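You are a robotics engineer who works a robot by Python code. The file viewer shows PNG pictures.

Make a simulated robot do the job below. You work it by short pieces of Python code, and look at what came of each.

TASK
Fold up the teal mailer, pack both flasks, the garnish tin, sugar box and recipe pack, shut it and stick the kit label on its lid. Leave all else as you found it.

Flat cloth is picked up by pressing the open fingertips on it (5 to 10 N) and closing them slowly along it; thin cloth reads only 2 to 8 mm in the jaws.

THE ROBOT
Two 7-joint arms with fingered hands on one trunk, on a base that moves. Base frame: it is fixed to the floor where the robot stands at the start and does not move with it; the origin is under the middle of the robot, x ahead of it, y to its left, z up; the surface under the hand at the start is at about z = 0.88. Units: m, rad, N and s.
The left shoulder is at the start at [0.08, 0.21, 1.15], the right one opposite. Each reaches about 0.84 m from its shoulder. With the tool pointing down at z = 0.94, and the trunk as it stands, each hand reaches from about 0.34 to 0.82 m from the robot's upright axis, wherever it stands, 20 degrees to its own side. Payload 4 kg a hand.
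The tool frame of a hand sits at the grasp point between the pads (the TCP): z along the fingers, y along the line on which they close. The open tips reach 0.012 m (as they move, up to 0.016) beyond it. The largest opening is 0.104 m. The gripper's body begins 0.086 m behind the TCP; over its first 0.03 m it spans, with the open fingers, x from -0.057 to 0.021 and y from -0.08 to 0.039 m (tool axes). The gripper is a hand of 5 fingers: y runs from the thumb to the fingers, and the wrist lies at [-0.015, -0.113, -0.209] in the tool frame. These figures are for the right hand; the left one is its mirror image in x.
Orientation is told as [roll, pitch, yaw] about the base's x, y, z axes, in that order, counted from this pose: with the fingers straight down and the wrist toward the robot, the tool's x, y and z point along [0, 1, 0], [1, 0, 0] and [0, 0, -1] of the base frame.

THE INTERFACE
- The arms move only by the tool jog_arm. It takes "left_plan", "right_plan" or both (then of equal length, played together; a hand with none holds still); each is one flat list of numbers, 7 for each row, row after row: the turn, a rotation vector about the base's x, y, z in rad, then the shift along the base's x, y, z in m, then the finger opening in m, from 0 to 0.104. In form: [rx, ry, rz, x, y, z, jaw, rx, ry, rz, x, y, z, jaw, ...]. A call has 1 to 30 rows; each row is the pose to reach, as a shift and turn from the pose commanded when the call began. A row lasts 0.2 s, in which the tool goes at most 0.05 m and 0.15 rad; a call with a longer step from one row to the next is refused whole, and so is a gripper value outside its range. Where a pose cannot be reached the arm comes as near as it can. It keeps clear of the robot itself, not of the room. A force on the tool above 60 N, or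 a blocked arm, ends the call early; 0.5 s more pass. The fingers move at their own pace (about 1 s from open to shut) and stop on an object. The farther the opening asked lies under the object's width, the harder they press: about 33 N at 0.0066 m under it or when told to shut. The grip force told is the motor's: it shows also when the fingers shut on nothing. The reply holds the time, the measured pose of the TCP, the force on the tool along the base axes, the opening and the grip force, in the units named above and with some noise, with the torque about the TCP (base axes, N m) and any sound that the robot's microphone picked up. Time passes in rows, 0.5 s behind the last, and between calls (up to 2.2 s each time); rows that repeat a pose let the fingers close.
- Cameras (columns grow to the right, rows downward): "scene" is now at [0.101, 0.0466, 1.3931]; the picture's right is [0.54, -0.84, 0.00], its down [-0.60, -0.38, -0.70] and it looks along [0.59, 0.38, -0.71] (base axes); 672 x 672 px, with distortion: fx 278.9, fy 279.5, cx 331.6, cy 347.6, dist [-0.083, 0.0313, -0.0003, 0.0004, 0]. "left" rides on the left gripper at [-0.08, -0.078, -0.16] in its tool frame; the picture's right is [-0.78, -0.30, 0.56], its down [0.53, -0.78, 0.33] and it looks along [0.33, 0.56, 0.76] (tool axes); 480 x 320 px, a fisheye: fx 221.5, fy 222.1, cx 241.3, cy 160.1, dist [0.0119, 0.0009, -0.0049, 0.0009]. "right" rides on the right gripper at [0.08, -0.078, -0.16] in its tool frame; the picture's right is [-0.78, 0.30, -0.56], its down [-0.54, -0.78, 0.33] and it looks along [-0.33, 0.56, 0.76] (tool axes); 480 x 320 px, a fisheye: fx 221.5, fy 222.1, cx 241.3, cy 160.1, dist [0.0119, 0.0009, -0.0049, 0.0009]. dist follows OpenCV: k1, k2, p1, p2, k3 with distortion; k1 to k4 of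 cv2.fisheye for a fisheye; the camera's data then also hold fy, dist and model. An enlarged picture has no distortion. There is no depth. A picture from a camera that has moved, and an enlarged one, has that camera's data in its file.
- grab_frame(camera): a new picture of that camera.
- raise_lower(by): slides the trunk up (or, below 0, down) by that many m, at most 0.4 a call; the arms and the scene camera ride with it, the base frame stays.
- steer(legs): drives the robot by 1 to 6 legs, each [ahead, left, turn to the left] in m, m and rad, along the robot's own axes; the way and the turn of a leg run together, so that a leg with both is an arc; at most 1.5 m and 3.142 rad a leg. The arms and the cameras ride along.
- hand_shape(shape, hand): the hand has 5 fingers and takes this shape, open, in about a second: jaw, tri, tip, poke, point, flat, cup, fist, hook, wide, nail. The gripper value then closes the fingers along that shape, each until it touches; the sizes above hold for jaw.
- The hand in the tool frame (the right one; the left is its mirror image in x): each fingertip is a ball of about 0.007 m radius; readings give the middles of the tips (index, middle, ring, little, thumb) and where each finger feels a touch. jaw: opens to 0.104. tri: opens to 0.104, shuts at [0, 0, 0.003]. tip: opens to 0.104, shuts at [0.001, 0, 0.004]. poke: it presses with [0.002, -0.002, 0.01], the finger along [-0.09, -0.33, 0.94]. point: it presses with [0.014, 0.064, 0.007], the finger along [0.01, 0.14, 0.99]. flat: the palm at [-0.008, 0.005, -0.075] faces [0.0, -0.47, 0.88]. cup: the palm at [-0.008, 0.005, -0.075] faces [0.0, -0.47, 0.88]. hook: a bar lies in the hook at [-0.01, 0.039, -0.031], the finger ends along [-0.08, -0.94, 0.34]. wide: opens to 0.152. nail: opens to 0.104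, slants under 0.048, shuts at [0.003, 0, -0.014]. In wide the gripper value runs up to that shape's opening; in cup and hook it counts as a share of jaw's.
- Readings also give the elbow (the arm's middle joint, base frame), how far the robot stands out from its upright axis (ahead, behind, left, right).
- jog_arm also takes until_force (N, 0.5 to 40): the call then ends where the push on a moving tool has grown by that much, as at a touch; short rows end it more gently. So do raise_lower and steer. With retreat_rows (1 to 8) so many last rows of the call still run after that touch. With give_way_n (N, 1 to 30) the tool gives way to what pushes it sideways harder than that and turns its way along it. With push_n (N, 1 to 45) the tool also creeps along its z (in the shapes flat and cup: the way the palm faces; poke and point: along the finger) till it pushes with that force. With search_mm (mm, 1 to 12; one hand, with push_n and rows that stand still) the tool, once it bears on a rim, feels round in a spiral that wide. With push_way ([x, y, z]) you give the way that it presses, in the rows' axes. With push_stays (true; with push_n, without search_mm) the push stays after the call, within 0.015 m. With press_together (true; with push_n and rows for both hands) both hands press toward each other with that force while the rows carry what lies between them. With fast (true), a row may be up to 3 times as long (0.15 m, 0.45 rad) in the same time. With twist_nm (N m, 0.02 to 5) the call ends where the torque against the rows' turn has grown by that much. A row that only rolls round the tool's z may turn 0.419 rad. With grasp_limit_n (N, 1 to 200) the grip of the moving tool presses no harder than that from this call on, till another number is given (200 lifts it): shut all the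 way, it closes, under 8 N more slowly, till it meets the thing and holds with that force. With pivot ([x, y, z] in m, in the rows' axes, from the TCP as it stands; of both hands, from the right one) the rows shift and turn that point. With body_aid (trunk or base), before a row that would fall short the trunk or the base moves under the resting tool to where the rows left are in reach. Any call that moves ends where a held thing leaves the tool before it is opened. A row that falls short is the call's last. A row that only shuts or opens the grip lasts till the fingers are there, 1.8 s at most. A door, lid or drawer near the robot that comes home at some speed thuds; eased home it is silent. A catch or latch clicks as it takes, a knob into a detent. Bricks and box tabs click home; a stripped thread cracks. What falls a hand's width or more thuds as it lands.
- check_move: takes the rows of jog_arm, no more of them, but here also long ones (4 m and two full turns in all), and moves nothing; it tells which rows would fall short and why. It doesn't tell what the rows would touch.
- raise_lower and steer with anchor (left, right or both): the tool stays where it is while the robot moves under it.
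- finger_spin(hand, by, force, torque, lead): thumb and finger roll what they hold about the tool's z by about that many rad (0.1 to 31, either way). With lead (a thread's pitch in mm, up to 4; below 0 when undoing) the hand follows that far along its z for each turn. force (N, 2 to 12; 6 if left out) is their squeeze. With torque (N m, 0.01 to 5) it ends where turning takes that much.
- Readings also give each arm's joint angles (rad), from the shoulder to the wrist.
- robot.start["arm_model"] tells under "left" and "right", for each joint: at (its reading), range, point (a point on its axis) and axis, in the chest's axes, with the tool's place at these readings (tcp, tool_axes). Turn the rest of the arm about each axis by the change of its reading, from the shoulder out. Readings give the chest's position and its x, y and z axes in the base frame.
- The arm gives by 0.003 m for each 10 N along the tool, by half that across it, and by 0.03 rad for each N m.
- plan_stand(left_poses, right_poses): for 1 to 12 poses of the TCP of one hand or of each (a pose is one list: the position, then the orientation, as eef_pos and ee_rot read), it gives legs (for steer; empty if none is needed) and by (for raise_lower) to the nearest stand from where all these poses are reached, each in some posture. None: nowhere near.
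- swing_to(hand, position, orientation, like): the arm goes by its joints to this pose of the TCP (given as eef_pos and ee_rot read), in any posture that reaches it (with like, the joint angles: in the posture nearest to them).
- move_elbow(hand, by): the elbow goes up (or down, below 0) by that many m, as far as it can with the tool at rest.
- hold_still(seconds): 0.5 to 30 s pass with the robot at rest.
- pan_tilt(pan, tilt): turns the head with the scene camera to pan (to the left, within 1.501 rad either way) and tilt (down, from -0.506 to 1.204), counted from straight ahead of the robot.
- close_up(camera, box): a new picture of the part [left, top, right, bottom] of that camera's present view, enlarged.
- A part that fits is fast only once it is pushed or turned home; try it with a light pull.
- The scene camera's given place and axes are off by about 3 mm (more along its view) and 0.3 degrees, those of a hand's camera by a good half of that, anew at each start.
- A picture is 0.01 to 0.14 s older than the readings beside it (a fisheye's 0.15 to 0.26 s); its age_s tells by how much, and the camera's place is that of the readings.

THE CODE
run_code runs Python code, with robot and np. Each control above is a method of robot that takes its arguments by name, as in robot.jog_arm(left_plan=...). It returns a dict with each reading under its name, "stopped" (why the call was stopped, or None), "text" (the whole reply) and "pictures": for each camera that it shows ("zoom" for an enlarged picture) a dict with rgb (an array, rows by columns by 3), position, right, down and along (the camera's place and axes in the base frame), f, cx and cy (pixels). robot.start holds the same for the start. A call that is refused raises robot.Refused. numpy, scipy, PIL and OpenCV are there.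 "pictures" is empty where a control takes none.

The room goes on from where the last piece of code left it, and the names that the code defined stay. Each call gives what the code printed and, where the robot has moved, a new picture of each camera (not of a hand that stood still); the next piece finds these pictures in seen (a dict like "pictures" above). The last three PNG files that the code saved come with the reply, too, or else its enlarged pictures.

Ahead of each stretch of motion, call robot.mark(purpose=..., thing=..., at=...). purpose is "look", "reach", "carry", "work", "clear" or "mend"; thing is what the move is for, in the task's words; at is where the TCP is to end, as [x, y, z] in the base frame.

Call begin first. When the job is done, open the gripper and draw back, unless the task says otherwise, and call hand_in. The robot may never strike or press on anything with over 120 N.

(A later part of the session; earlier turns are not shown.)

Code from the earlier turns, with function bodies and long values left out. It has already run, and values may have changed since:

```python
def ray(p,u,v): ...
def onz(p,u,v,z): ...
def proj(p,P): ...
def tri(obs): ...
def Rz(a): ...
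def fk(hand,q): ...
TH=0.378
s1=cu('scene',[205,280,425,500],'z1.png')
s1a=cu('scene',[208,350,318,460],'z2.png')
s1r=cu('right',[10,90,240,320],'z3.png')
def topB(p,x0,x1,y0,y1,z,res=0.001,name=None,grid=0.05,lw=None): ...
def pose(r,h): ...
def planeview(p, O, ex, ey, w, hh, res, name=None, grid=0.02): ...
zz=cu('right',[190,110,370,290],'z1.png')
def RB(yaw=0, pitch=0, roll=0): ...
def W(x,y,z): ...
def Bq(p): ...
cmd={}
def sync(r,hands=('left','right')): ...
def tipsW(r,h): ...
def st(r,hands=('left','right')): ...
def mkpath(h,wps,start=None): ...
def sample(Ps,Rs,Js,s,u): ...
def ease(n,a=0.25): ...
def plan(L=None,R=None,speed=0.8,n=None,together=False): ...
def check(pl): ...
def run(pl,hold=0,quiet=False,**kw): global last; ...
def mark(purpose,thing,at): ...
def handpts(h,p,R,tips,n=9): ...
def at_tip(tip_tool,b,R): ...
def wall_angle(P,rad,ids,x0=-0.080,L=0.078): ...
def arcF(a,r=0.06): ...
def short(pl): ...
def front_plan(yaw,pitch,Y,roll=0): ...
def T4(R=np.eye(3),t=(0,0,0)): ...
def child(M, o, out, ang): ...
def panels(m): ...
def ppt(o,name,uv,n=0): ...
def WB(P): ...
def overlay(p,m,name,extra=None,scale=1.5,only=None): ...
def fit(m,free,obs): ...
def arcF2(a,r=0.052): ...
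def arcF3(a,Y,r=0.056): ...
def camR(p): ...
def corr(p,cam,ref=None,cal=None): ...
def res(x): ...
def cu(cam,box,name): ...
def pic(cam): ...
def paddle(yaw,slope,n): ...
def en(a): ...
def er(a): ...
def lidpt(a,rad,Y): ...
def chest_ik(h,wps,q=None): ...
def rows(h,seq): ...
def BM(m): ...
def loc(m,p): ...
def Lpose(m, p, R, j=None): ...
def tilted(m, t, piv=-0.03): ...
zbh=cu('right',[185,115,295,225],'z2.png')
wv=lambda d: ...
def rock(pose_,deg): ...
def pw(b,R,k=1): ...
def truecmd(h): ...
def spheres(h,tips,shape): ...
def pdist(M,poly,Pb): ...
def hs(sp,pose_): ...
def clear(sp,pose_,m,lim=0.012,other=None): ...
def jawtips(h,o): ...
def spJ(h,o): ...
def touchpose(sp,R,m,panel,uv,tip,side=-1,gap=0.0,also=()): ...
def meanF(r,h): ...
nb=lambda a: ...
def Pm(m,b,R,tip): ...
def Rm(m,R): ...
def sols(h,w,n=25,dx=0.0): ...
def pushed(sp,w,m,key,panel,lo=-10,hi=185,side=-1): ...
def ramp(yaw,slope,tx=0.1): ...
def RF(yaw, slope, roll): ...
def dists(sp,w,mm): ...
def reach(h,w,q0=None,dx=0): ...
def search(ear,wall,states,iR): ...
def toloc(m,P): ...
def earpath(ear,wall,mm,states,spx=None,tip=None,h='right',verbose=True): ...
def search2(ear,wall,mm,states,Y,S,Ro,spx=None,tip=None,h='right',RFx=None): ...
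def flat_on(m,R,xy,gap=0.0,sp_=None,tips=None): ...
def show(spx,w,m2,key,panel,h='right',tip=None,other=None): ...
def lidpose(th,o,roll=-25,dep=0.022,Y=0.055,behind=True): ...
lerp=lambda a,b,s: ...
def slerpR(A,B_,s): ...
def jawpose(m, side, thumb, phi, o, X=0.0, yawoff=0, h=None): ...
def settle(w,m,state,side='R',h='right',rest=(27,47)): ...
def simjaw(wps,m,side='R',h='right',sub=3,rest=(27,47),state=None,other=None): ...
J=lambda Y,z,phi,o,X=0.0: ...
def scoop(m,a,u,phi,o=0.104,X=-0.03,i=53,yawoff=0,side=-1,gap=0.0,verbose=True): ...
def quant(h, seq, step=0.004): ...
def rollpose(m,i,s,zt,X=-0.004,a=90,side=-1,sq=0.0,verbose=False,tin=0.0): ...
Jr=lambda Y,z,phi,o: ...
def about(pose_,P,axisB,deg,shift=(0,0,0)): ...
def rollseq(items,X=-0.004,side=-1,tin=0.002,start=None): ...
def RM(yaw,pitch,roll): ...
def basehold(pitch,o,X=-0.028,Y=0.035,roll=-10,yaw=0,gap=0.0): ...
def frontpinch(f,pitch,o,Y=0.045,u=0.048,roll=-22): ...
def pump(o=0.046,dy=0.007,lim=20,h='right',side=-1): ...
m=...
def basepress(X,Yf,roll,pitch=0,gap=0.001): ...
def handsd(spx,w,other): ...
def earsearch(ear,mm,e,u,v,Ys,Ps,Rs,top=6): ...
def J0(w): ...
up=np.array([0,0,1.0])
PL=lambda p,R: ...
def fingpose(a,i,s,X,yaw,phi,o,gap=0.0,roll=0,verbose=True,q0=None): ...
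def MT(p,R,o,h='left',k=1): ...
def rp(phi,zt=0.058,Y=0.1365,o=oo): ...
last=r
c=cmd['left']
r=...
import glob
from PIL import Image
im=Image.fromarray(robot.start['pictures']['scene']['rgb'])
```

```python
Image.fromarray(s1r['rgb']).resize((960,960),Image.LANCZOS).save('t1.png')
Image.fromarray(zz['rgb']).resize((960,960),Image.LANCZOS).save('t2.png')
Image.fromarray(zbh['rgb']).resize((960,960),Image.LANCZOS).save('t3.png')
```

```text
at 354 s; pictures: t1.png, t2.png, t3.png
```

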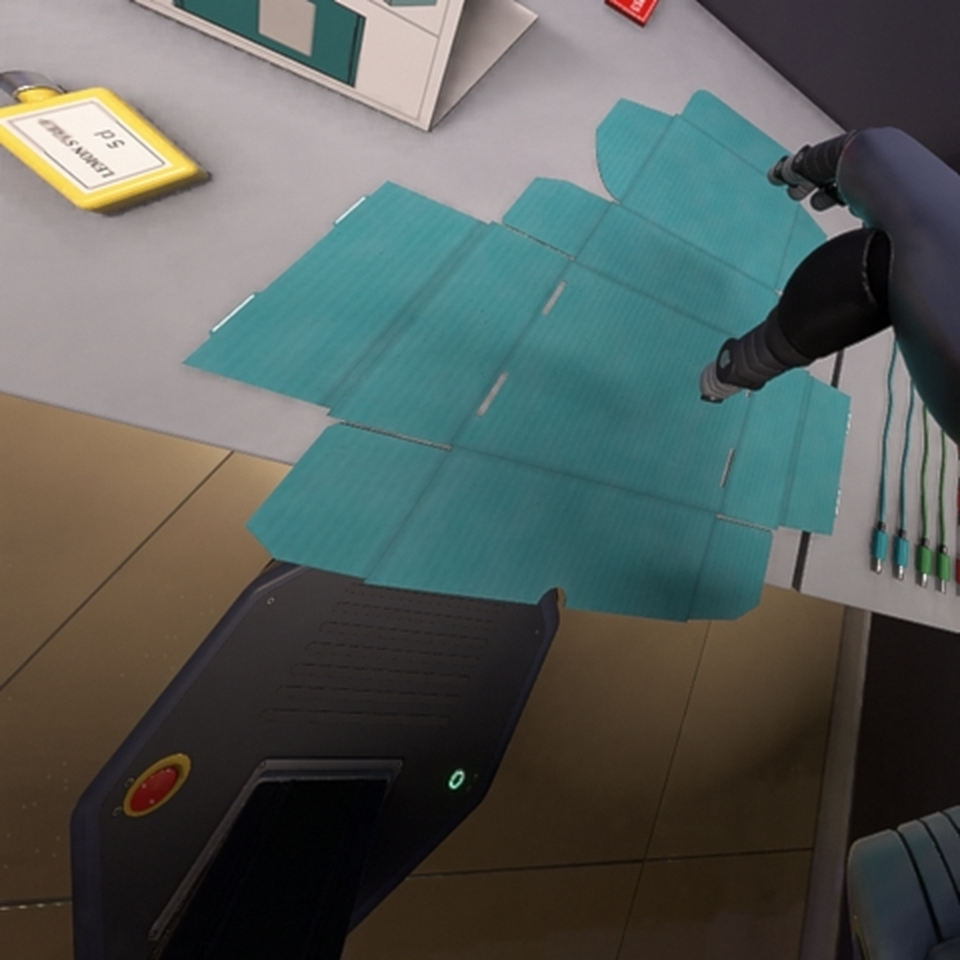

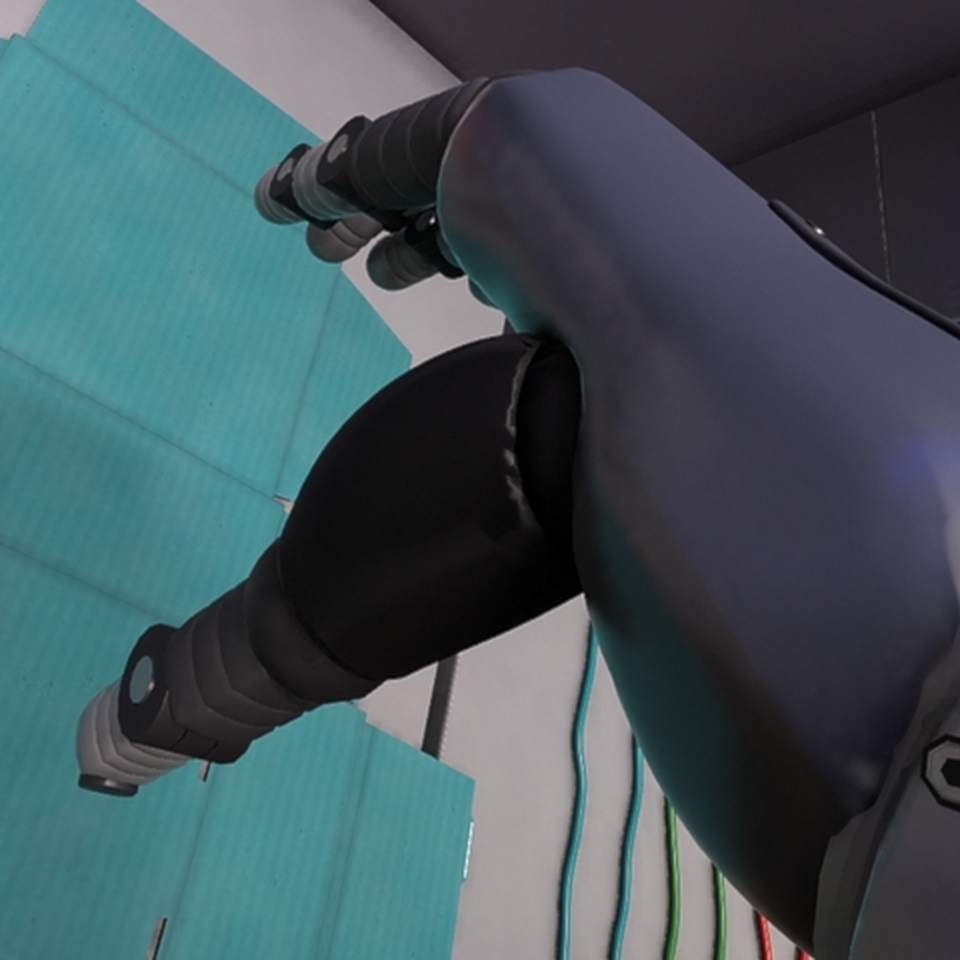

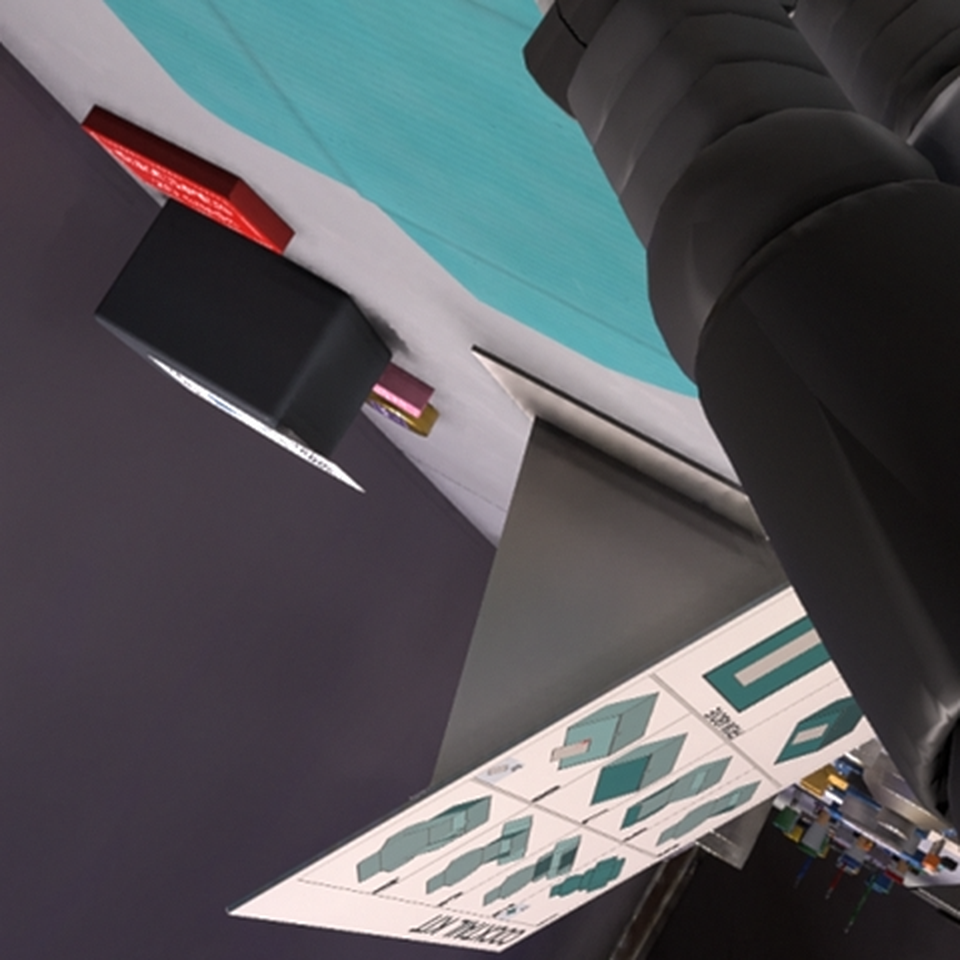

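```python
def Bz(p,u,v,z=0): return Bq(onz(p,u,v,0.880+z))
for n,(u,v) in dict(sugar_b=(433,388),sugar_b2=(390,363),tin_b=(440,412),rec_b1=(95,105),rec_b2=(243,180),rec_b3=(295,234),disp_b=(350,293),disp_b2=(392,352),foot=(472,347)).items():
    print(n,Bz(zbh,u/2,v/2).round(3))
def height(p,b,uv):
    P=onz(p,*b,0.880); zs=np.linspace(0,0.4,801); e=np.linalg.norm(proj(p,P+zs[:,None]*up)-uv,axis=1); return zs[e.argmin()],e.min().round(1)
print('sugar h',height(zbh,(433/2,388/2),(420/2,418/2)),'tin h',height(zbh,(440/2,412/2),(428/2,437/2)),'rec h',height(zbh,(243/2,180/2),(229/2,202/2)),'disp h',height(zbh,(350/2,293/2),(272/2,425/2)))
zq=cu('scene',[130,270,390,530],None)
for n,(u,v) in dict(bl=(121,268),br=(181,286),fr=(150,324),fl=(94,304),cap=(96,284),bluecap=(48,278)).items(): print(n,Bz(zq,u,v,0.018).round(3))
topB(s1,-0.1,0.2,0.3,0.7,0.895,res=0.0005,name='t1.png')
topB(s1r,-0.1,0.2,0.3,0.7,0.895,res=0.0005,name='t2.png')
Image.fromarray(s1a['rgb']).save('t3.png')
```

```text
sugar_b [0.403 0.509 0.   ]
sugar_b2 [0.432 0.506 0.   ]
tin_b [0.423 0.595 0.   ]
rec_b1 [0.504 0.225 0.   ]
rec_b2 [0.416 0.214 0.   ]
rec_b3 [0.411 0.271 0.   ]
disp_b [0.406 0.346 0.   ]
disp_b2 [0.417 0.46  0.   ]
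foot [0.325 0.31  0.   ]
sugar h (np.float64(0.0185), np.float64(2.5)) tin h (np.float64(0.017), np.float64(1.6)) rec h (np.float64(0.011), np.float64(0.2)) disp h (np.float64(0.074), np.float64(2.5))
bl [0.055 0.432 0.018]
br [0.03  0.359 0.018]
fr [-0.016  0.376  0.018]
fl [0.008 0.443 0.018]
cap [0.034 0.451 0.018]
bluecap [0.042 0.506 0.018]
at 356 s; pictures: t1.png, t2.png, t3.png
```

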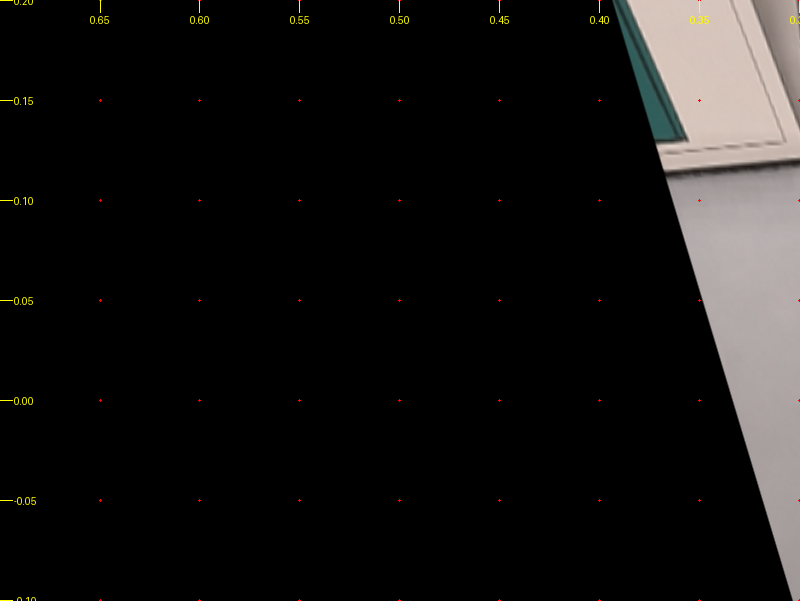

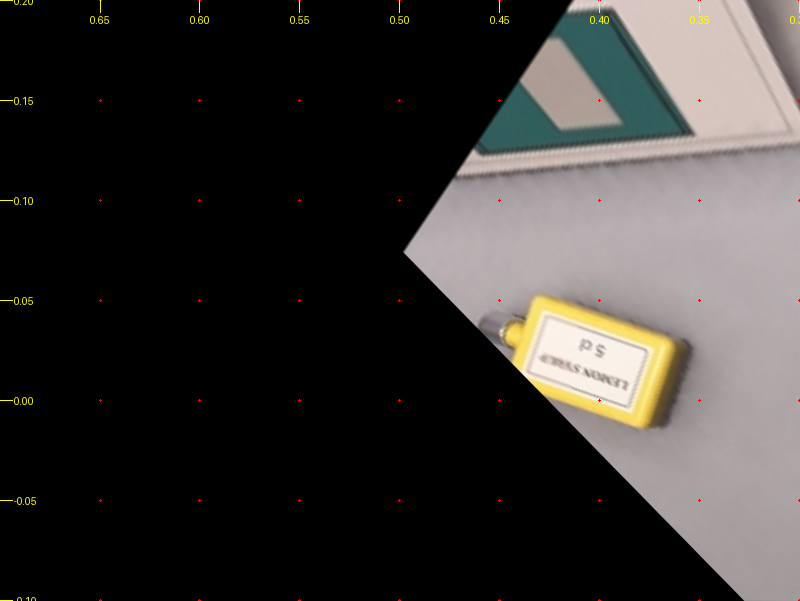

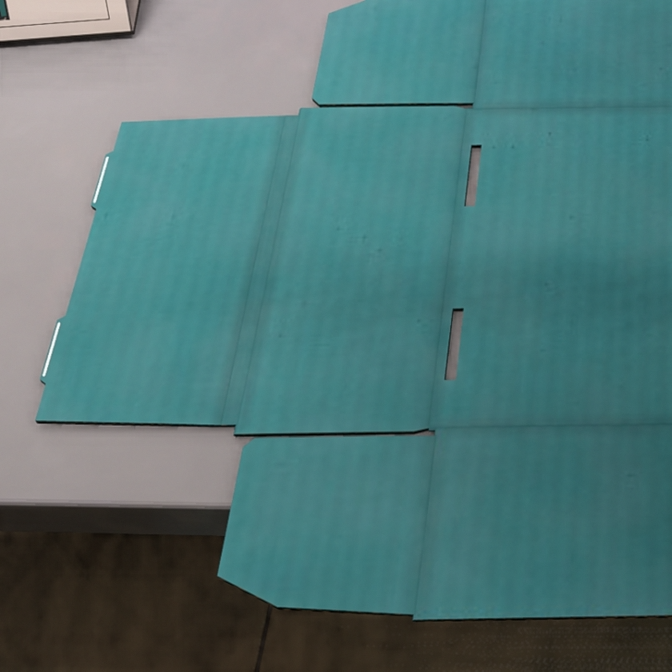

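```python
S0=robot.start['pictures']['scene']
print({k:v for k,v in S0.items() if k!='rgb'})
za1=cu('scene',[0,220,260,480],'t1.png')
za2=cu('scene',[0,400,260,660],'t2.png')
za3=cu('scene',[220,430,460,670],'t3.png')
```

```text
{'position': array([0.101 , 0.0466, 1.3931]), 'right': array([ 0.5383, -0.8428,  0.0007]), 'down': array([-0.6007, -0.3842, -0.7011]), 'along': array([ 0.5911,  0.3769, -0.7131]), 'f': 278.9, 'cx': 331.6, 'cy': 347.6, 'fy': 279.5, 'dist': array([-0.083 ,  0.0313, -0.0003,  0.0004,  0.    ]), 'model': 'radial', 'age_s': 0.037}
at 359 s; pictures: t1.png, t2.png, t3.png
```

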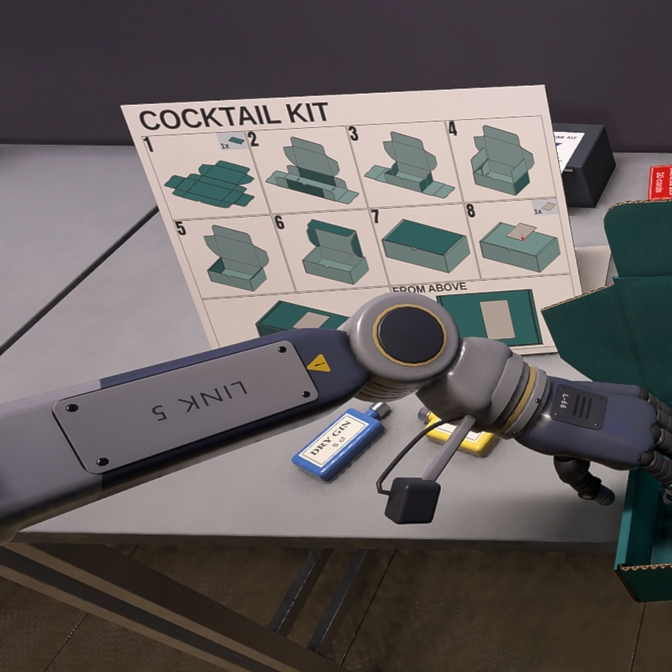

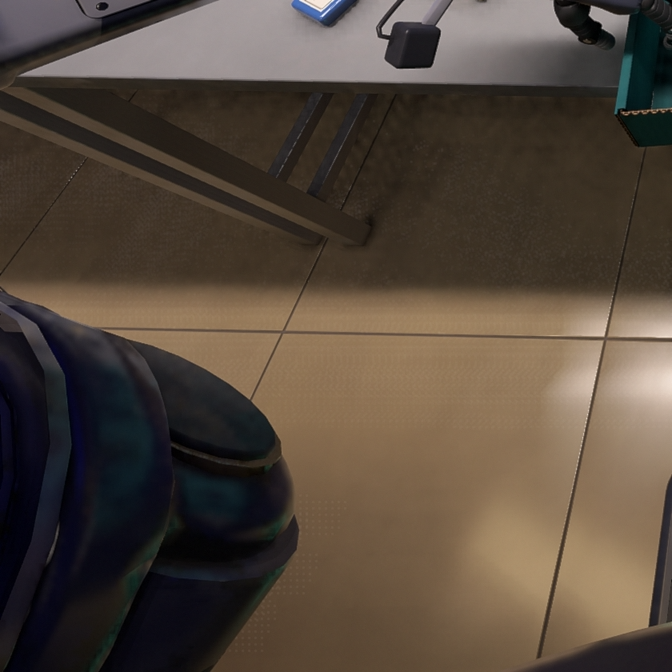

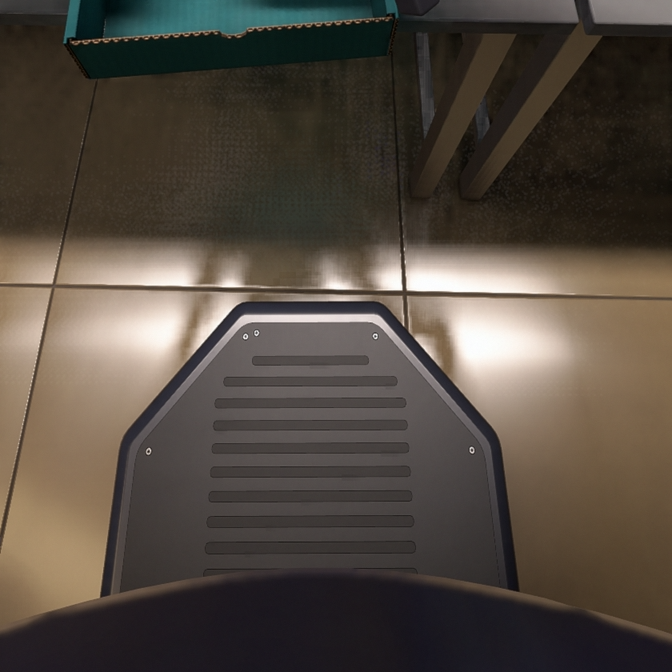

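```python
S0c=corr(S0,'scene')
for n,a,b in [('TL',(121,104),(265/2,380/2)),('TR',(545,85),(524/2,381/2))]:
    X,e=tri([(za1,*a),(S0c,*b)]); print(n,Bq(X).round(3),e)
print('BL',Bz(S0c,289/2,575/2).round(3),'BR',Bz(S0c,525/2,584/2).round(3),'footR',Bz(S0c,551/2,527/2).round(3))
print('table gap',Bz(za1,0,350).round(3),Bz(za1,155,210).round(3),'back edge',Bz(za1,60,146).round(3),Bz(za1,640,152).round(3))
for n,p,uv in [('legL1',za2,(362,246)),('legL1b',za2,(372,225)),('legL2',za2,(316,244)),('legR1',za3,(413,197)),('legR1b',za3,(432,198)),('legR2',za3,(460,198))]:
    print(n,Bz(p,*uv,-0.88).round(3))
for zb_ in (0.15,0.2,0.25):
    print(zb_,[Bz(za3,*uv,zb_-0.88).round(3)[:2] for uv in [(240,303),(385,303),(122,440),(498,440)]])
print('tri TR via zbh',[ (Bq(tri([(za1,545,85),(zbh,227/2,912/2)])[0]).round(3)), Bq(tri([(za1,121,104),(zbh,500/2,951/2)])[0]).round(3)])
# the card's support
for uv in [(534,417),(437,785)]:
    d=ray(zbh,uv[0]/2,uv[1]/2)[0]@Rz(TH); o=Bq(zbh['position'])
    print([ (o+d*(Y-o[1])/d[1]).round(3) for Y in (0.33,0.4,0.51)])
print('blue',[Bz(za1,*uv,0.017).round(4) for uv in [(291,459),(327,475),(383,424),(352,405),(382,408)]])
```

```text
TL [0.253 0.741 0.262] [0.0005 0.0005]
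TR [0.281 0.31  0.268] [0.0001 0.0001]
BL [0.098 0.716 0.   ] BR [0.144 0.3   0.   ] footR [0.331 0.321 0.   ]
table gap [0.142 1.017 0.   ] [0.411 1.01  0.   ] back edge [0.579 1.276 0.   ] [0.558 0.323 0.   ]
legL1 [-0.044  0.961 -0.88 ]
legL1b [-0.006  0.959 -0.88 ]
legL2 [-0.04   1.055 -0.88 ]
legR1 [-0.073 -0.194 -0.88 ]
legR1b [-0.075 -0.229 -0.88 ]
legR2 [-0.075 -0.281 -0.88 ]
0.15 [array([-0.246,  0.104]), array([-0.248, -0.118]), array([-0.4  ,  0.259]), array([-0.405, -0.264])]
0.2 [array([-0.251,  0.1  ]), array([-0.253, -0.114]), array([-0.4 ,  0.25]), array([-0.405, -0.254])]
0.25 [array([-0.257,  0.096]), array([-0.258, -0.109]), array([-0.4 ,  0.24]), array([-0.404, -0.244])]
tri TR via zbh [array([0.286, 0.312, 0.265]), array([0.247, 0.734, 0.265])]
[array([0.289, 0.33 , 0.011]), array([0.311, 0.4  , 0.002]), array([ 0.344,  0.51 , -0.014])]
[array([0.24 , 0.33 , 0.173]), array([0.257, 0.4  , 0.177]), array([0.283, 0.51 , 0.184])]
blue [array([-0.022 ,  0.5687,  0.017 ]), array([-0.041 ,  0.5221,  0.017 ]), array([0.0206, 0.4926, 0.017 ]), array([0.0459, 0.5379, 0.017 ]), array([0.0417, 0.503 , 0.017 ])]
at 359 s; pictures: none, as the robot has not moved
```

```python
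for zb_ in (0.15,0.2,0.25):
    print(zb_,[Bz(s1r,u/2,v/2,zb_-0.88).round(3)[:2] for u,v in [(262,760),(402,762),(150,935),(275,562),(555,590),(75,805),(485,800)]])
zc1=cu('left',[240,0,480,240],'t1.png')
Image.fromarray(seen['left']['rgb']).resize((960,640),Image.LANCZOS).save('t2.png')
print(last['stands out'],Bq(np.array(last['chest position'])))
for h in ('left','right'):
    cp=np.array(last['chest position']); cR=np.array(last['chest axes']).T
    pts=fk(h,np.array(last[h+'_joint angles']))[2]@cR.T+cp
    print(h,np.array([Bq(p) for p in pts]).round(3),Bq(np.array(last[h+'_elbow'])))
```

```text
0.15 [array([-0.616,  0.086]), array([-0.619, -0.11 ]), array([-0.757,  0.085]), array([-0.409,  0.244]), array([-0.391, -0.238]), array([-0.651,  0.255]), array([-0.662, -0.278])]
0.2 [array([-0.589,  0.088]), array([-0.592, -0.1  ]), array([-0.724,  0.087]), array([-0.391,  0.239]), array([-0.374, -0.222]), array([-0.623,  0.25 ]), array([-0.633, -0.26 ])]
0.25 [array([-0.563,  0.09 ]), array([-0.566, -0.089]), array([-0.692,  0.089]), array([-0.374,  0.234]), array([-0.357, -0.206]), array([-0.595,  0.244]), array([-0.605, -0.242])]
[0.483, 0.27, 0.555, 0.425] [-0.5017 -0.0005  0.393 ]
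left [[-0.422  0.206  0.464]
 [-0.422  0.206  0.394]
 [-0.381  0.286  0.389]
 [-0.302  0.482  0.387]
 [-0.24   0.415  0.351]
 [-0.085  0.31   0.27 ]
 [-0.082  0.264  0.216]] [-0.2994  0.4826  0.3848]
right [[-0.426 -0.214  0.463]
 [-0.426 -0.214  0.393]
 [-0.353 -0.254  0.359]
 [-0.191 -0.368  0.286]
 [-0.165 -0.274  0.27 ]
 [-0.076 -0.097  0.222]
 [-0.071 -0.053  0.167]] [-0.1902 -0.3658  0.2847]
at 361 s; pictures: t1.png, t2.png
```

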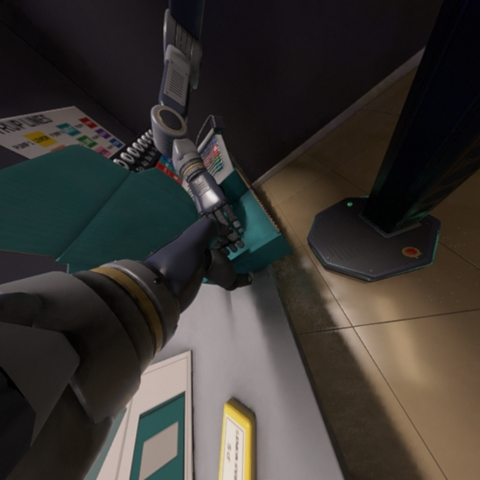

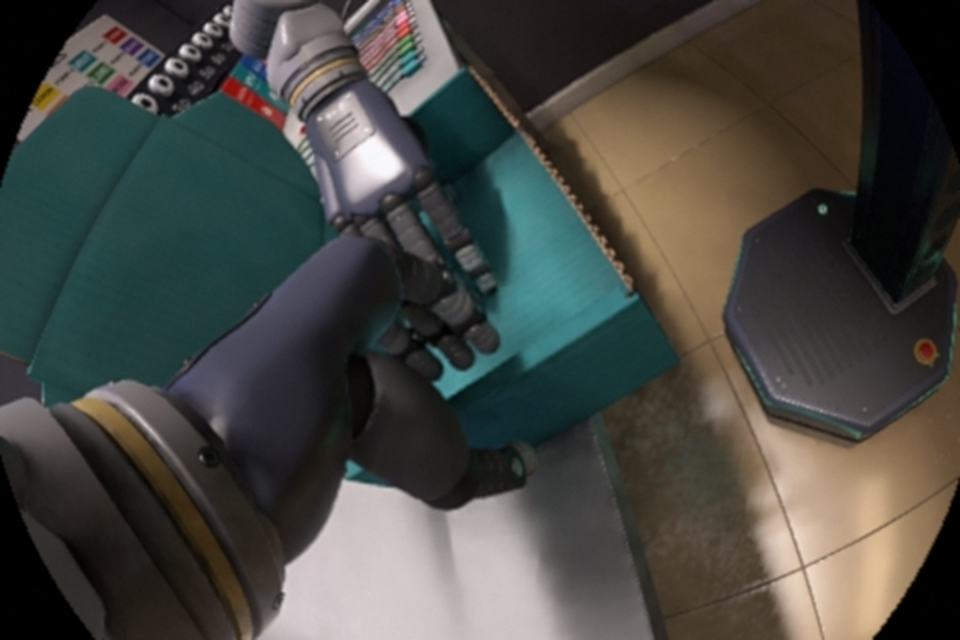

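```python
truecmd('right'); truecmd('left')
cR_=cmd['right']; cL_=cmd['left']
print('meas R',Bq(pose(last,'right')[0]))
Cb=WB([m['x'],m['y'],0])
tgt=np.array([-0.005,0.055])
def slid(t,dz):
    Rr=Rz(np.radians(-m['yaw']*t)); return (Cb+Rr@(cR_[0]-Cb)+wv([(tgt[0]-m['x'])*t,(tgt[1]-m['y'])*t,dz]),Rr@cR_[1],0.104)
YF=np.array([0.019,0.4025]); RY=RB(-19,0,0)
hovY=(WB([YF[0],YF[1],0.075]),RY,0.072)
plL=plan(L=[(cL_[0]+up*0.045,cL_[1],0.045),(cL_[0]+wv([0.02,0.07,0.065]),RB(-66,3,0),0.055),hovY],speed=0.75)
N=len(plL['left']); print(N)
sR=[slid(0,0.002),slid(0,0.004),slid(0,0.004)]+[slid(t,0.004) for t in ease(N-3)]
pl={'left':plL['left'],'right':sR}
print(short(pl))
for w in plL['left']: print(toloc(m,w[0])[0].round(3),clear(spJ('left',w[2]),w[:2],m,0.02),reach('left',w)[0])
for yaw in (30,45,60,90):
  for p in [(0.25,-0.45,0.15),(0.22,-0.42,0.12),(0.28,-0.42,0.15)]:
    w=(WB([p[0]-0.5,p[1],p[2]]),RB(yaw,0,0)); ok,q=reach('right',w); print(yaw,p,ok,q.round(2))
```

```text
right commanded [-0.0685  0.0203  0.0015] was [-0.0684  0.0216  0.0116]
left commanded [-0.0897  0.1839  0.0651] was [-0.0888  0.1849  0.0661]
meas R [-0.068   0.0232  0.013 ]
14
14 rows: every row is in reach
[-0.005  0.123  0.08 ] sL:thT 16 iL:idxT 19 True
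[-0.005  0.123  0.104]  True
[-0.003  0.131  0.115]  True
[0.006 0.155 0.123]  True
[0.016 0.182 0.127]  True
[0.026 0.204 0.127] wL:lit 12 True
[0.037 0.224 0.125] wL:ring 10 True
[0.049 0.243 0.122] wL:mid 16 True
[0.061 0.262 0.117]  True
[0.074 0.281 0.109]  True
[0.088 0.299 0.1  ]  True
[0.103 0.315 0.088]  True
[0.113 0.327 0.078]  True
[0.12  0.333 0.072]  True
30 (0.25, -0.45, 0.15) False [ 1.84  2.13 -2.25  1.8   2.83 -0.81 -1.49]
30 (0.22, -0.42, 0.12) False [ 1.84  2.13 -2.36  1.93  2.83 -0.67 -1.55]
30 (0.28, -0.42, 0.15) False [ 1.84  2.13 -2.2   1.91  2.83 -0.65 -1.43]
45 (0.25, -0.45, 0.15) False [ 1.84  2.1  -2.23  1.75  2.83 -0.93 -1.72]
45 (0.22, -0.42, 0.12) False [ 1.84  2.12 -2.34  1.89  2.83 -0.78 -1.78]
45 (0.28, -0.42, 0.15) False [ 1.84  2.08 -2.17  1.84  2.83 -0.81 -1.66]
60 (0.25, -0.45, 0.15) True [ 1.84  2.05 -2.21  1.69  2.83 -1.07 -1.95]
60 (0.22, -0.42, 0.12) False [ 1.84  2.07 -2.33  1.82  2.83 -0.94 -2.01]
60 (0.28, -0.42, 0.15) True [ 1.84  1.95 -2.05  1.75  2.65 -1.02 -1.71]
90 (0.25, -0.45, 0.15) True [ 1.84  1.56 -1.67  1.55  2.17 -1.66 -1.87]
90 (0.22, -0.42, 0.12) True [ 1.84  1.83 -2.06  1.71  2.44 -1.31 -2.08]
90 (0.28, -0.42, 0.15) True [ 1.76  1.41 -1.53  1.6   2.05 -1.71 -1.69]
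at 363 s; pictures: scene
```

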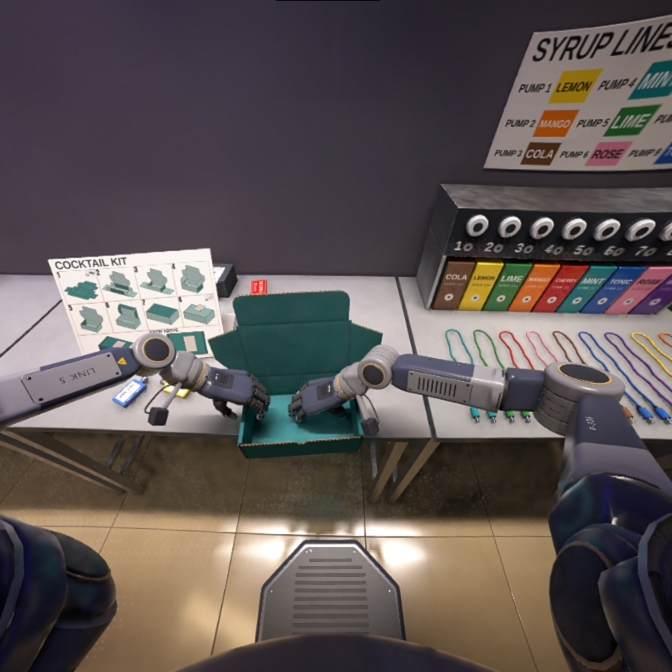

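```python
dz=0.0065
sR=[slid(0,0.003),slid(0,dz),slid(0,dz)]+[slid(t,dz) for t in ease(N-3)]
pl={'left':plL['left'],'right':sR}
mark('reach','lemon flask (the right hand slides the mailer onto the table)',hovY[0])
r=run(pl,grasp_limit_n=15)
m.update(x=tgt[0],y=tgt[1],yaw=0.0)
z1=cu('scene',[150,250,410,510],'z1.png'); overlay(z1,m,'o1.png')
zl=cu('left',[90,20,390,320],'zl.png')
```

```text
!! short right [-0.0011  0.0135  0.008 ] [-0.0036  0.0184  0.0144]
left B [0.0203 0.4016 0.0743] roll,-pitch,yaw [  0.3  -0.5 -19.8] F [0.  0.9 0. ] T [-0.01  0.02  0.  ] open 0.0695 grip 0.0 q [ 1.22  1.74 -2.2   1.42 -0.83  0.39  2.5 ]
right B [-0.0036  0.0184  0.0144] roll,-pitch,yaw [-7.8 -1.4 90.3] F [-4.6  0.2 11.1] T [0.57 0.14 0.28] open 0.0955 grip 0.1 q [ 0.43  1.18 -1.7   1.3   1.66 -0.77 -0.92]
  > right_touch: [[0.0097, 0.0549, 0.0113], -, -, -, -]
  > left joints allow a turn about the tool's z of: [1.92, 0.0]
  > right joints allow a turn about the tool's z of: [0.175, -2.094]
at 369 s; pictures: scene, right, left, z1.png, o1.png, zl.png
```

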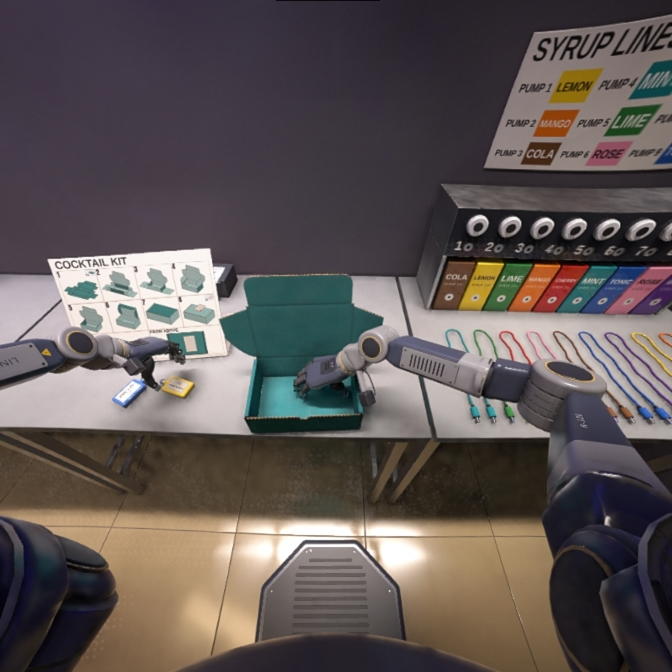

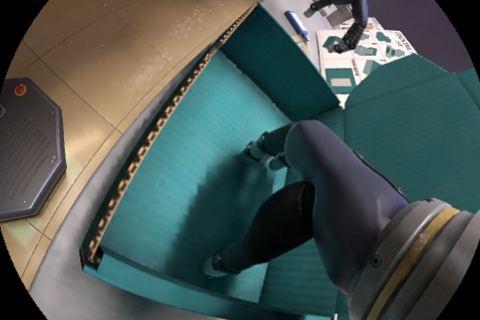

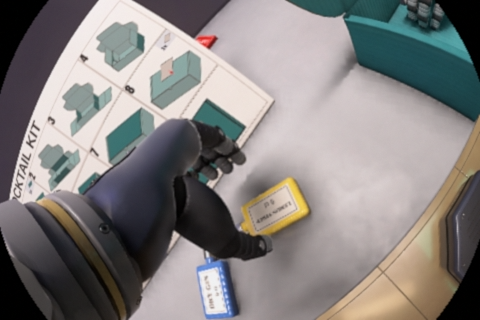

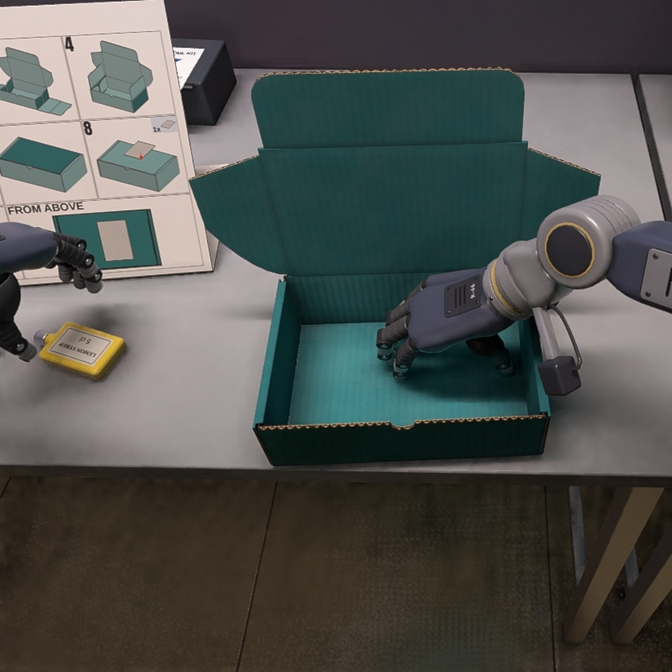

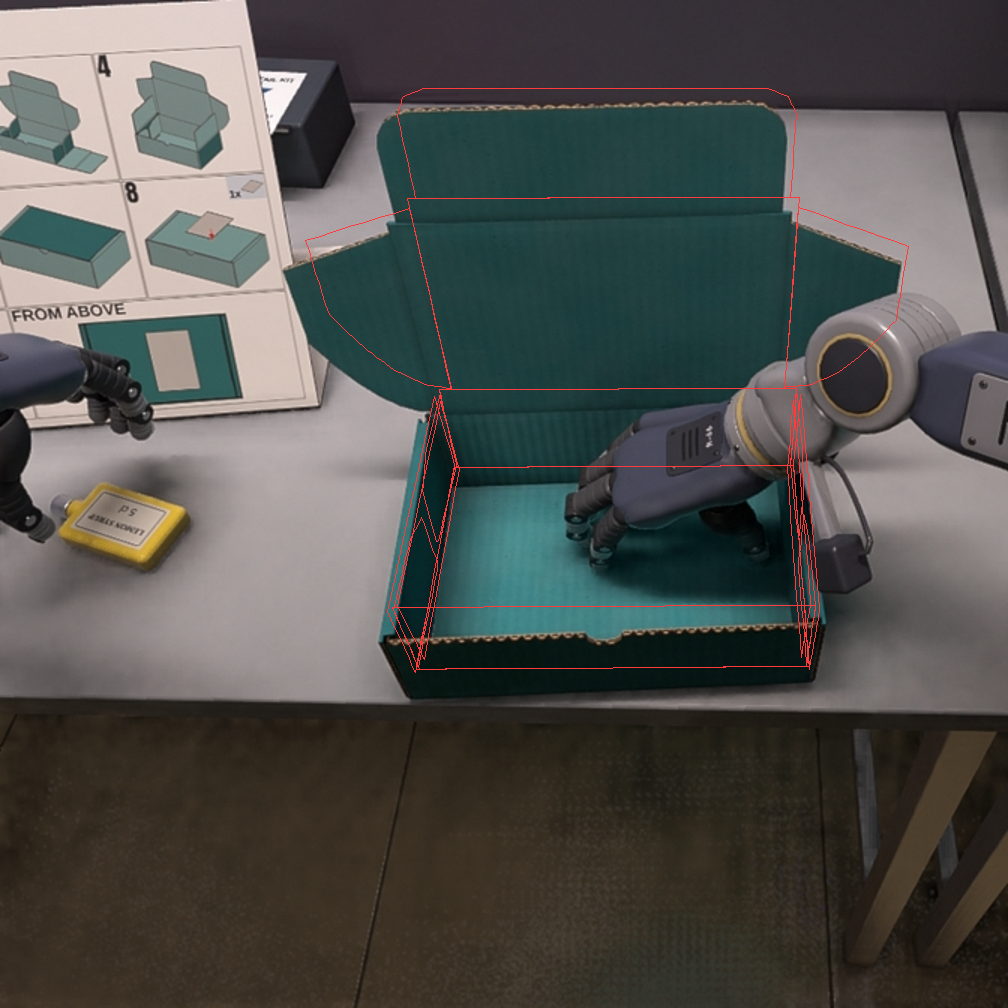

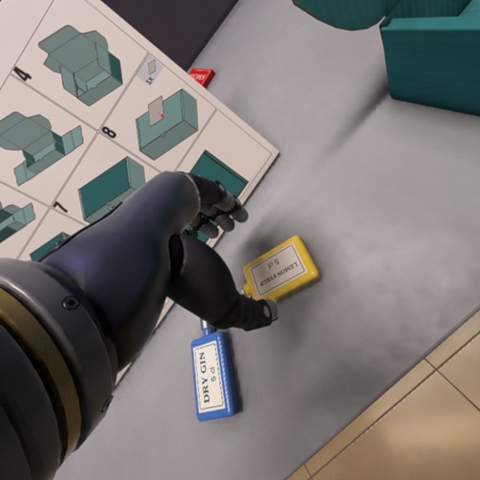

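```python
for k,(M,poly) in panels(m).items(): print(k,np.round(poly,4).tolist())
a=topB(z1,-0.08,0.1,0.33,0.6,0.898,res=0.0003); b=topB(zl,-0.08,0.1,0.33,0.6,0.898,res=0.0003)
im=Image.new('RGB',(a.width,a.height*2)); im.paste(a,(0,0)); im.paste(b,(0,a.height)); im.save('t1.png')
```

```text
base [[0.081, 0.1275], [0.081, -0.1275], [-0.081, -0.1275], [-0.081, 0.1275]]
f [[0.0, 0.1255], [0.078, 0.1255], [0.078, -0.1255], [0.0, -0.1255]]
b [[0.0, 0.1255], [0.079, 0.1255], [0.079, -0.1255], [0.0, -0.1255]]
eFL [[0.0, 0.003], [0.073, 0.003], [0.077, 0.007], [0.077, 0.06], [0.052, 0.073], [0.0, 0.076]]
eFR [[0.0, -0.003], [0.073, -0.003], [0.077, -0.007], [0.077, -0.06], [0.052, -0.073], [0.0, -0.076]]
eBL [[0.0, -0.003], [0.073, -0.003], [0.077, -0.007], [0.077, -0.06], [0.052, -0.073], [0.0, -0.076]]
eBR [[0.0, 0.003], [0.073, 0.003], [0.077, 0.007], [0.077, 0.06], [0.052, 0.073], [0.0, 0.076]]
sL [[0.0, 0.083], [0.08, 0.083], [0.08, -0.083], [0.0, -0.083]]
iL [[0.0, 0.079], [0.0755, 0.076], [0.0755, -0.076], [0.0, -0.079]]
sR [[0.0, 0.083], [0.08, 0.083], [0.08, -0.083], [0.0, -0.083]]
iR [[0.0, 0.079], [0.0755, 0.076], [0.0755, -0.076], [0.0, -0.079]]
lid [[0.0, 0.117], [0.158, 0.117], [0.158, -0.117], [0.0, -0.117]]
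tuck [[0.0, 0.112], [0.055, 0.112], [0.066, 0.107], [0.071, 0.095], [0.071, -0.095], [0.066, -0.107], [0.055, -0.112], [0.0, -0.112]]
wL [[0.0, -0.001], [0.018, -0.005], [0.036, -0.018], [0.053, -0.04], [0.069, -0.068], [0.069, -0.127], [0.0, -0.151]]
wR [[0.0, 0.001], [0.018, 0.005], [0.036, 0.018], [0.053, 0.04], [0.069, 0.068], [0.069, 0.127], [0.0, 0.151]]
at 369 s; pictures: t1.png
```

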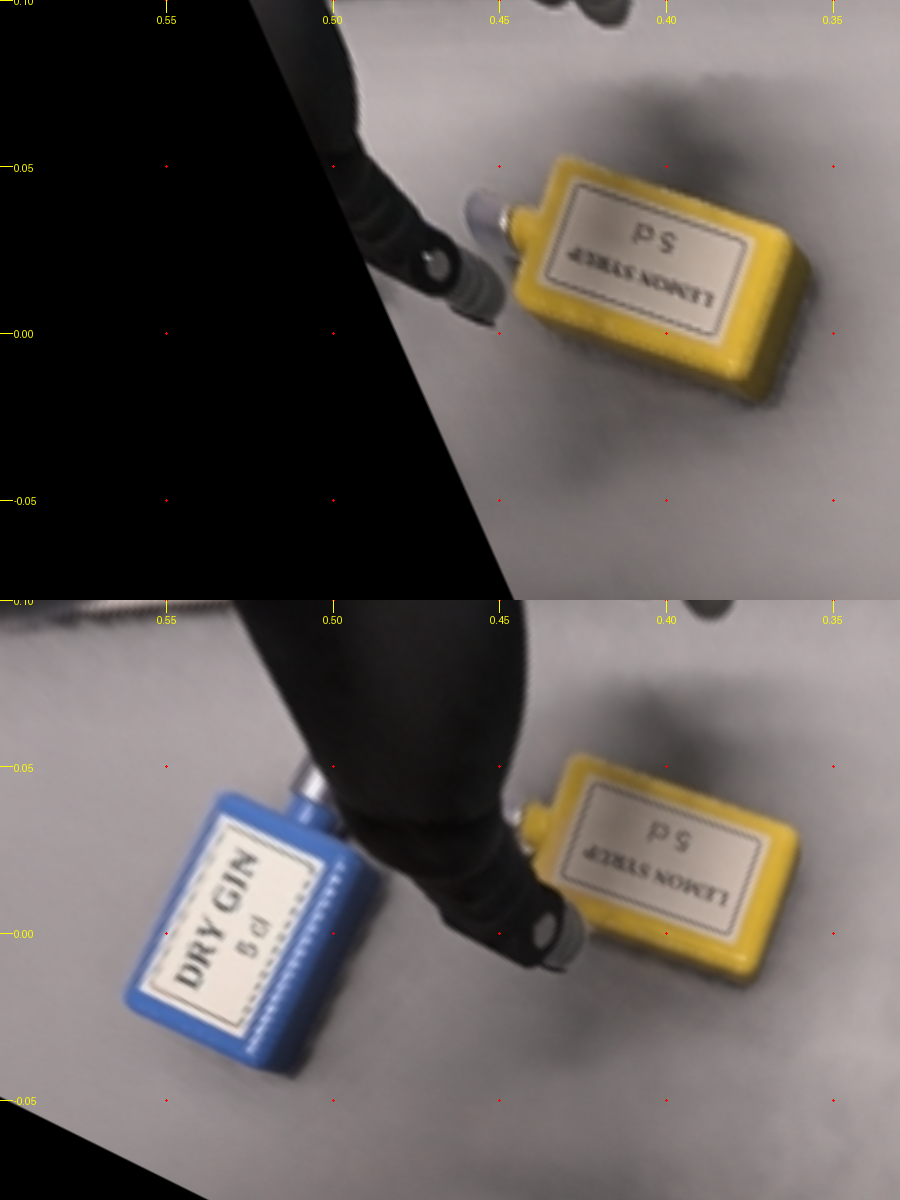

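```python
truecmd('right'); c=cmd['right']
YF=np.array([0.0195,0.401]); RY=RB(-18,0,0)
gY=(WB([YF[0],YF[1],0.0165]),RY,0.068)
dn=plan(L=[gY],speed=0.35,n=6)['left']; dn=[(p,R,0.072) for p,R,j in dn]
sL=dn+[(gY[0],RY,0.072)]+[(gY[0],RY,0.0)]*6
sR=[(c[0]+wv([0.022*t,-0.003*t,0]),c[1],0.104) for t in ease(5)]
e=sR[-1][0]
sR+=[(e+wv([-0.002,0,0.005]),c[1],0.104),(e+wv([-0.003,0,0.014]),c[1],0.104)]+[(e+wv([-0.003-0.012*t*t,0.004*t,0.014+0.11*t]),c[1],0.104) for t in ease(6)]
pl={'left':sL,'right':sR}; print(len(sL),len(sR),short(pl))
mark('reach','lemon flask',gY[0])
r=run(pl,grasp_limit_n=15)
z1=cu('scene',[150,250,410,510],'z1.png')
```

```text
right commanded [-0.0012  0.0138  0.0078] was [-0.0036  0.0184  0.0144]
13 13 13 rows: every row is in reach
left B [0.0188 0.4018 0.0167] roll,-pitch,yaw [  0.1  -0.6 -18.9] F [ 0.4  0.9 -0.2] T [-0.03 -0.02 -0.03] open 0.0416 grip 14.7 q [ 1.2   1.59 -2.24  1.35 -0.89  0.32  2.49]
right B [0.0057 0.0165 0.1318] roll,-pitch,yaw [-7.8  0.2 90. ] F [-0.2  0.2  0.4] T [ 0.01 -0.   -0.01] open 0.0984 grip 0.0 q [ 0.43  1.43 -1.59  1.41  1.74 -0.94 -0.75]
  > left_touch: [[-0.006, 0.0235, 0.0045], [0.0114, 0.0226, 0.0044], [0.0271, 0.0214, 0.0003], -, [-0.001, -0.0254, 0.0034]]
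  > left joints allow a turn about the tool's z of: [1.571, -0.175]
  > right joints allow a turn about the tool's z of: [3.491, -2.269]
at 375 s; pictures: scene, right, left, z1.png
```

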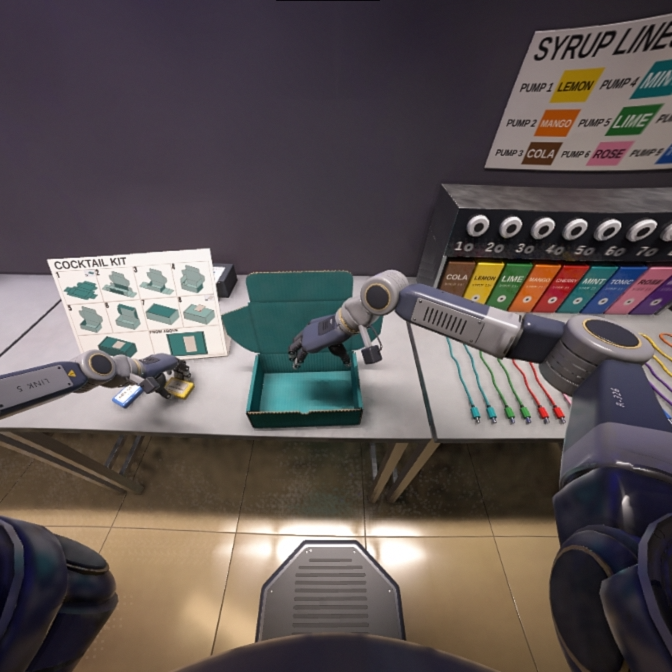

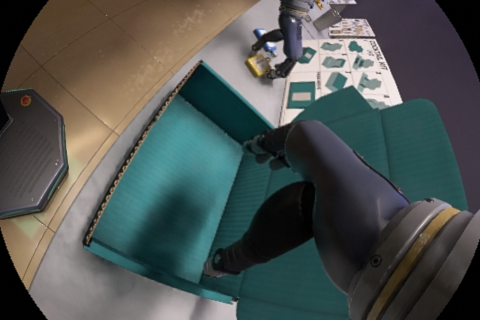

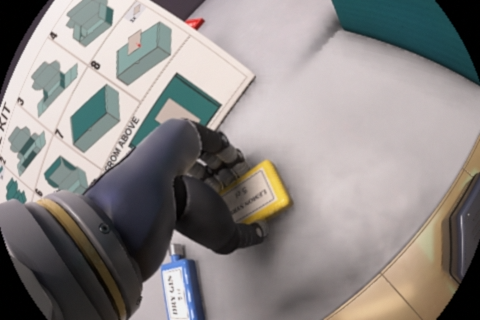

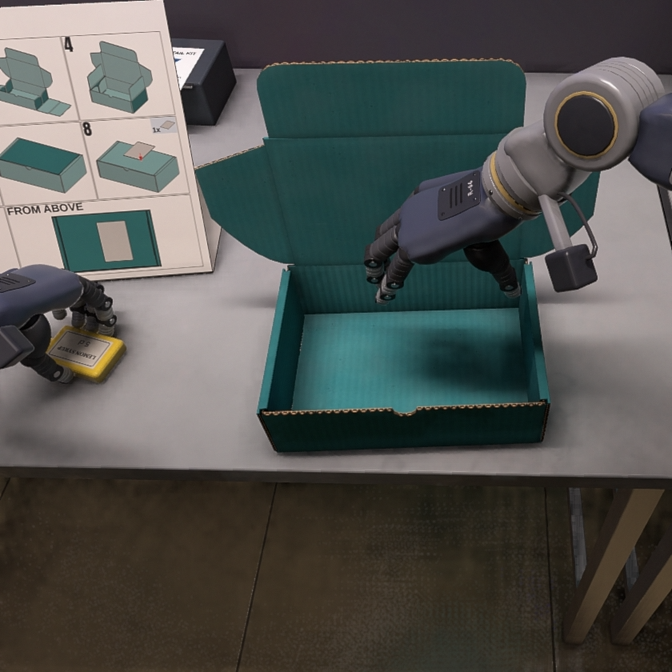

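```python
o=panels(m)
print([ (k,i,toloc(m,WB(ppt(o,k,i)))[0].round(3)) for k in ('f','lid') for i in range(4)])
m=fit(m,['x','y','yaw','f','b'],[(z1,'f',1,(548,403.5)),(z1,'f',2,(261,412.5)),(z1,'f',0,(543,441)),(z1,'f',3,(276,448)),(z1,'lid',1,(526,134)),(z1,'lid',2,(265,139))] if toloc(m,WB(ppt(o,'f',1)))[0][1]<0 and toloc(m,WB(ppt(o,'lid',1)))[0][1]<0 else [(z1,'f',2,(548,403.5)),(z1,'f',1,(261,412.5)),(z1,'f',3,(543,441)),(z1,'f',0,(276,448)),(z1,'lid',2,(526,134)),(z1,'lid',1,(265,139))])
overlay(z1,m,'o1.png')
zr=cu('right',[60,30,330,300],'zr.png'); overlay(zr,m,'o2.png',scale=2)
```

```text
[('f', 0, array([-0.081, -0.126,  0.   ])), ('f', 1, array([-0.08 , -0.126,  0.078])), ('f', 2, array([-0.08 ,  0.126,  0.078])), ('f', 3, array([-0.081,  0.126,  0.   ])), ('lid', 0, array([0.09 , 0.117, 0.078])), ('lid', 1, array([0.106, 0.117, 0.236])), ('lid', 2, array([ 0.106, -0.117,  0.236])), ('lid', 3, array([ 0.09 , -0.117,  0.078]))]
{'x': -0.0328, 'y': 0.0665, 'yaw': -180.7383, 'f': 187.7379, 'b': 157.1297} res [ -26.1   -3.    19.1  -13.3  -23.7 -108.    15.3 -116.2 -233.1  104.7  248.7  101. ]
at 375 s; pictures: o1.png, zr.png, o2.png
```

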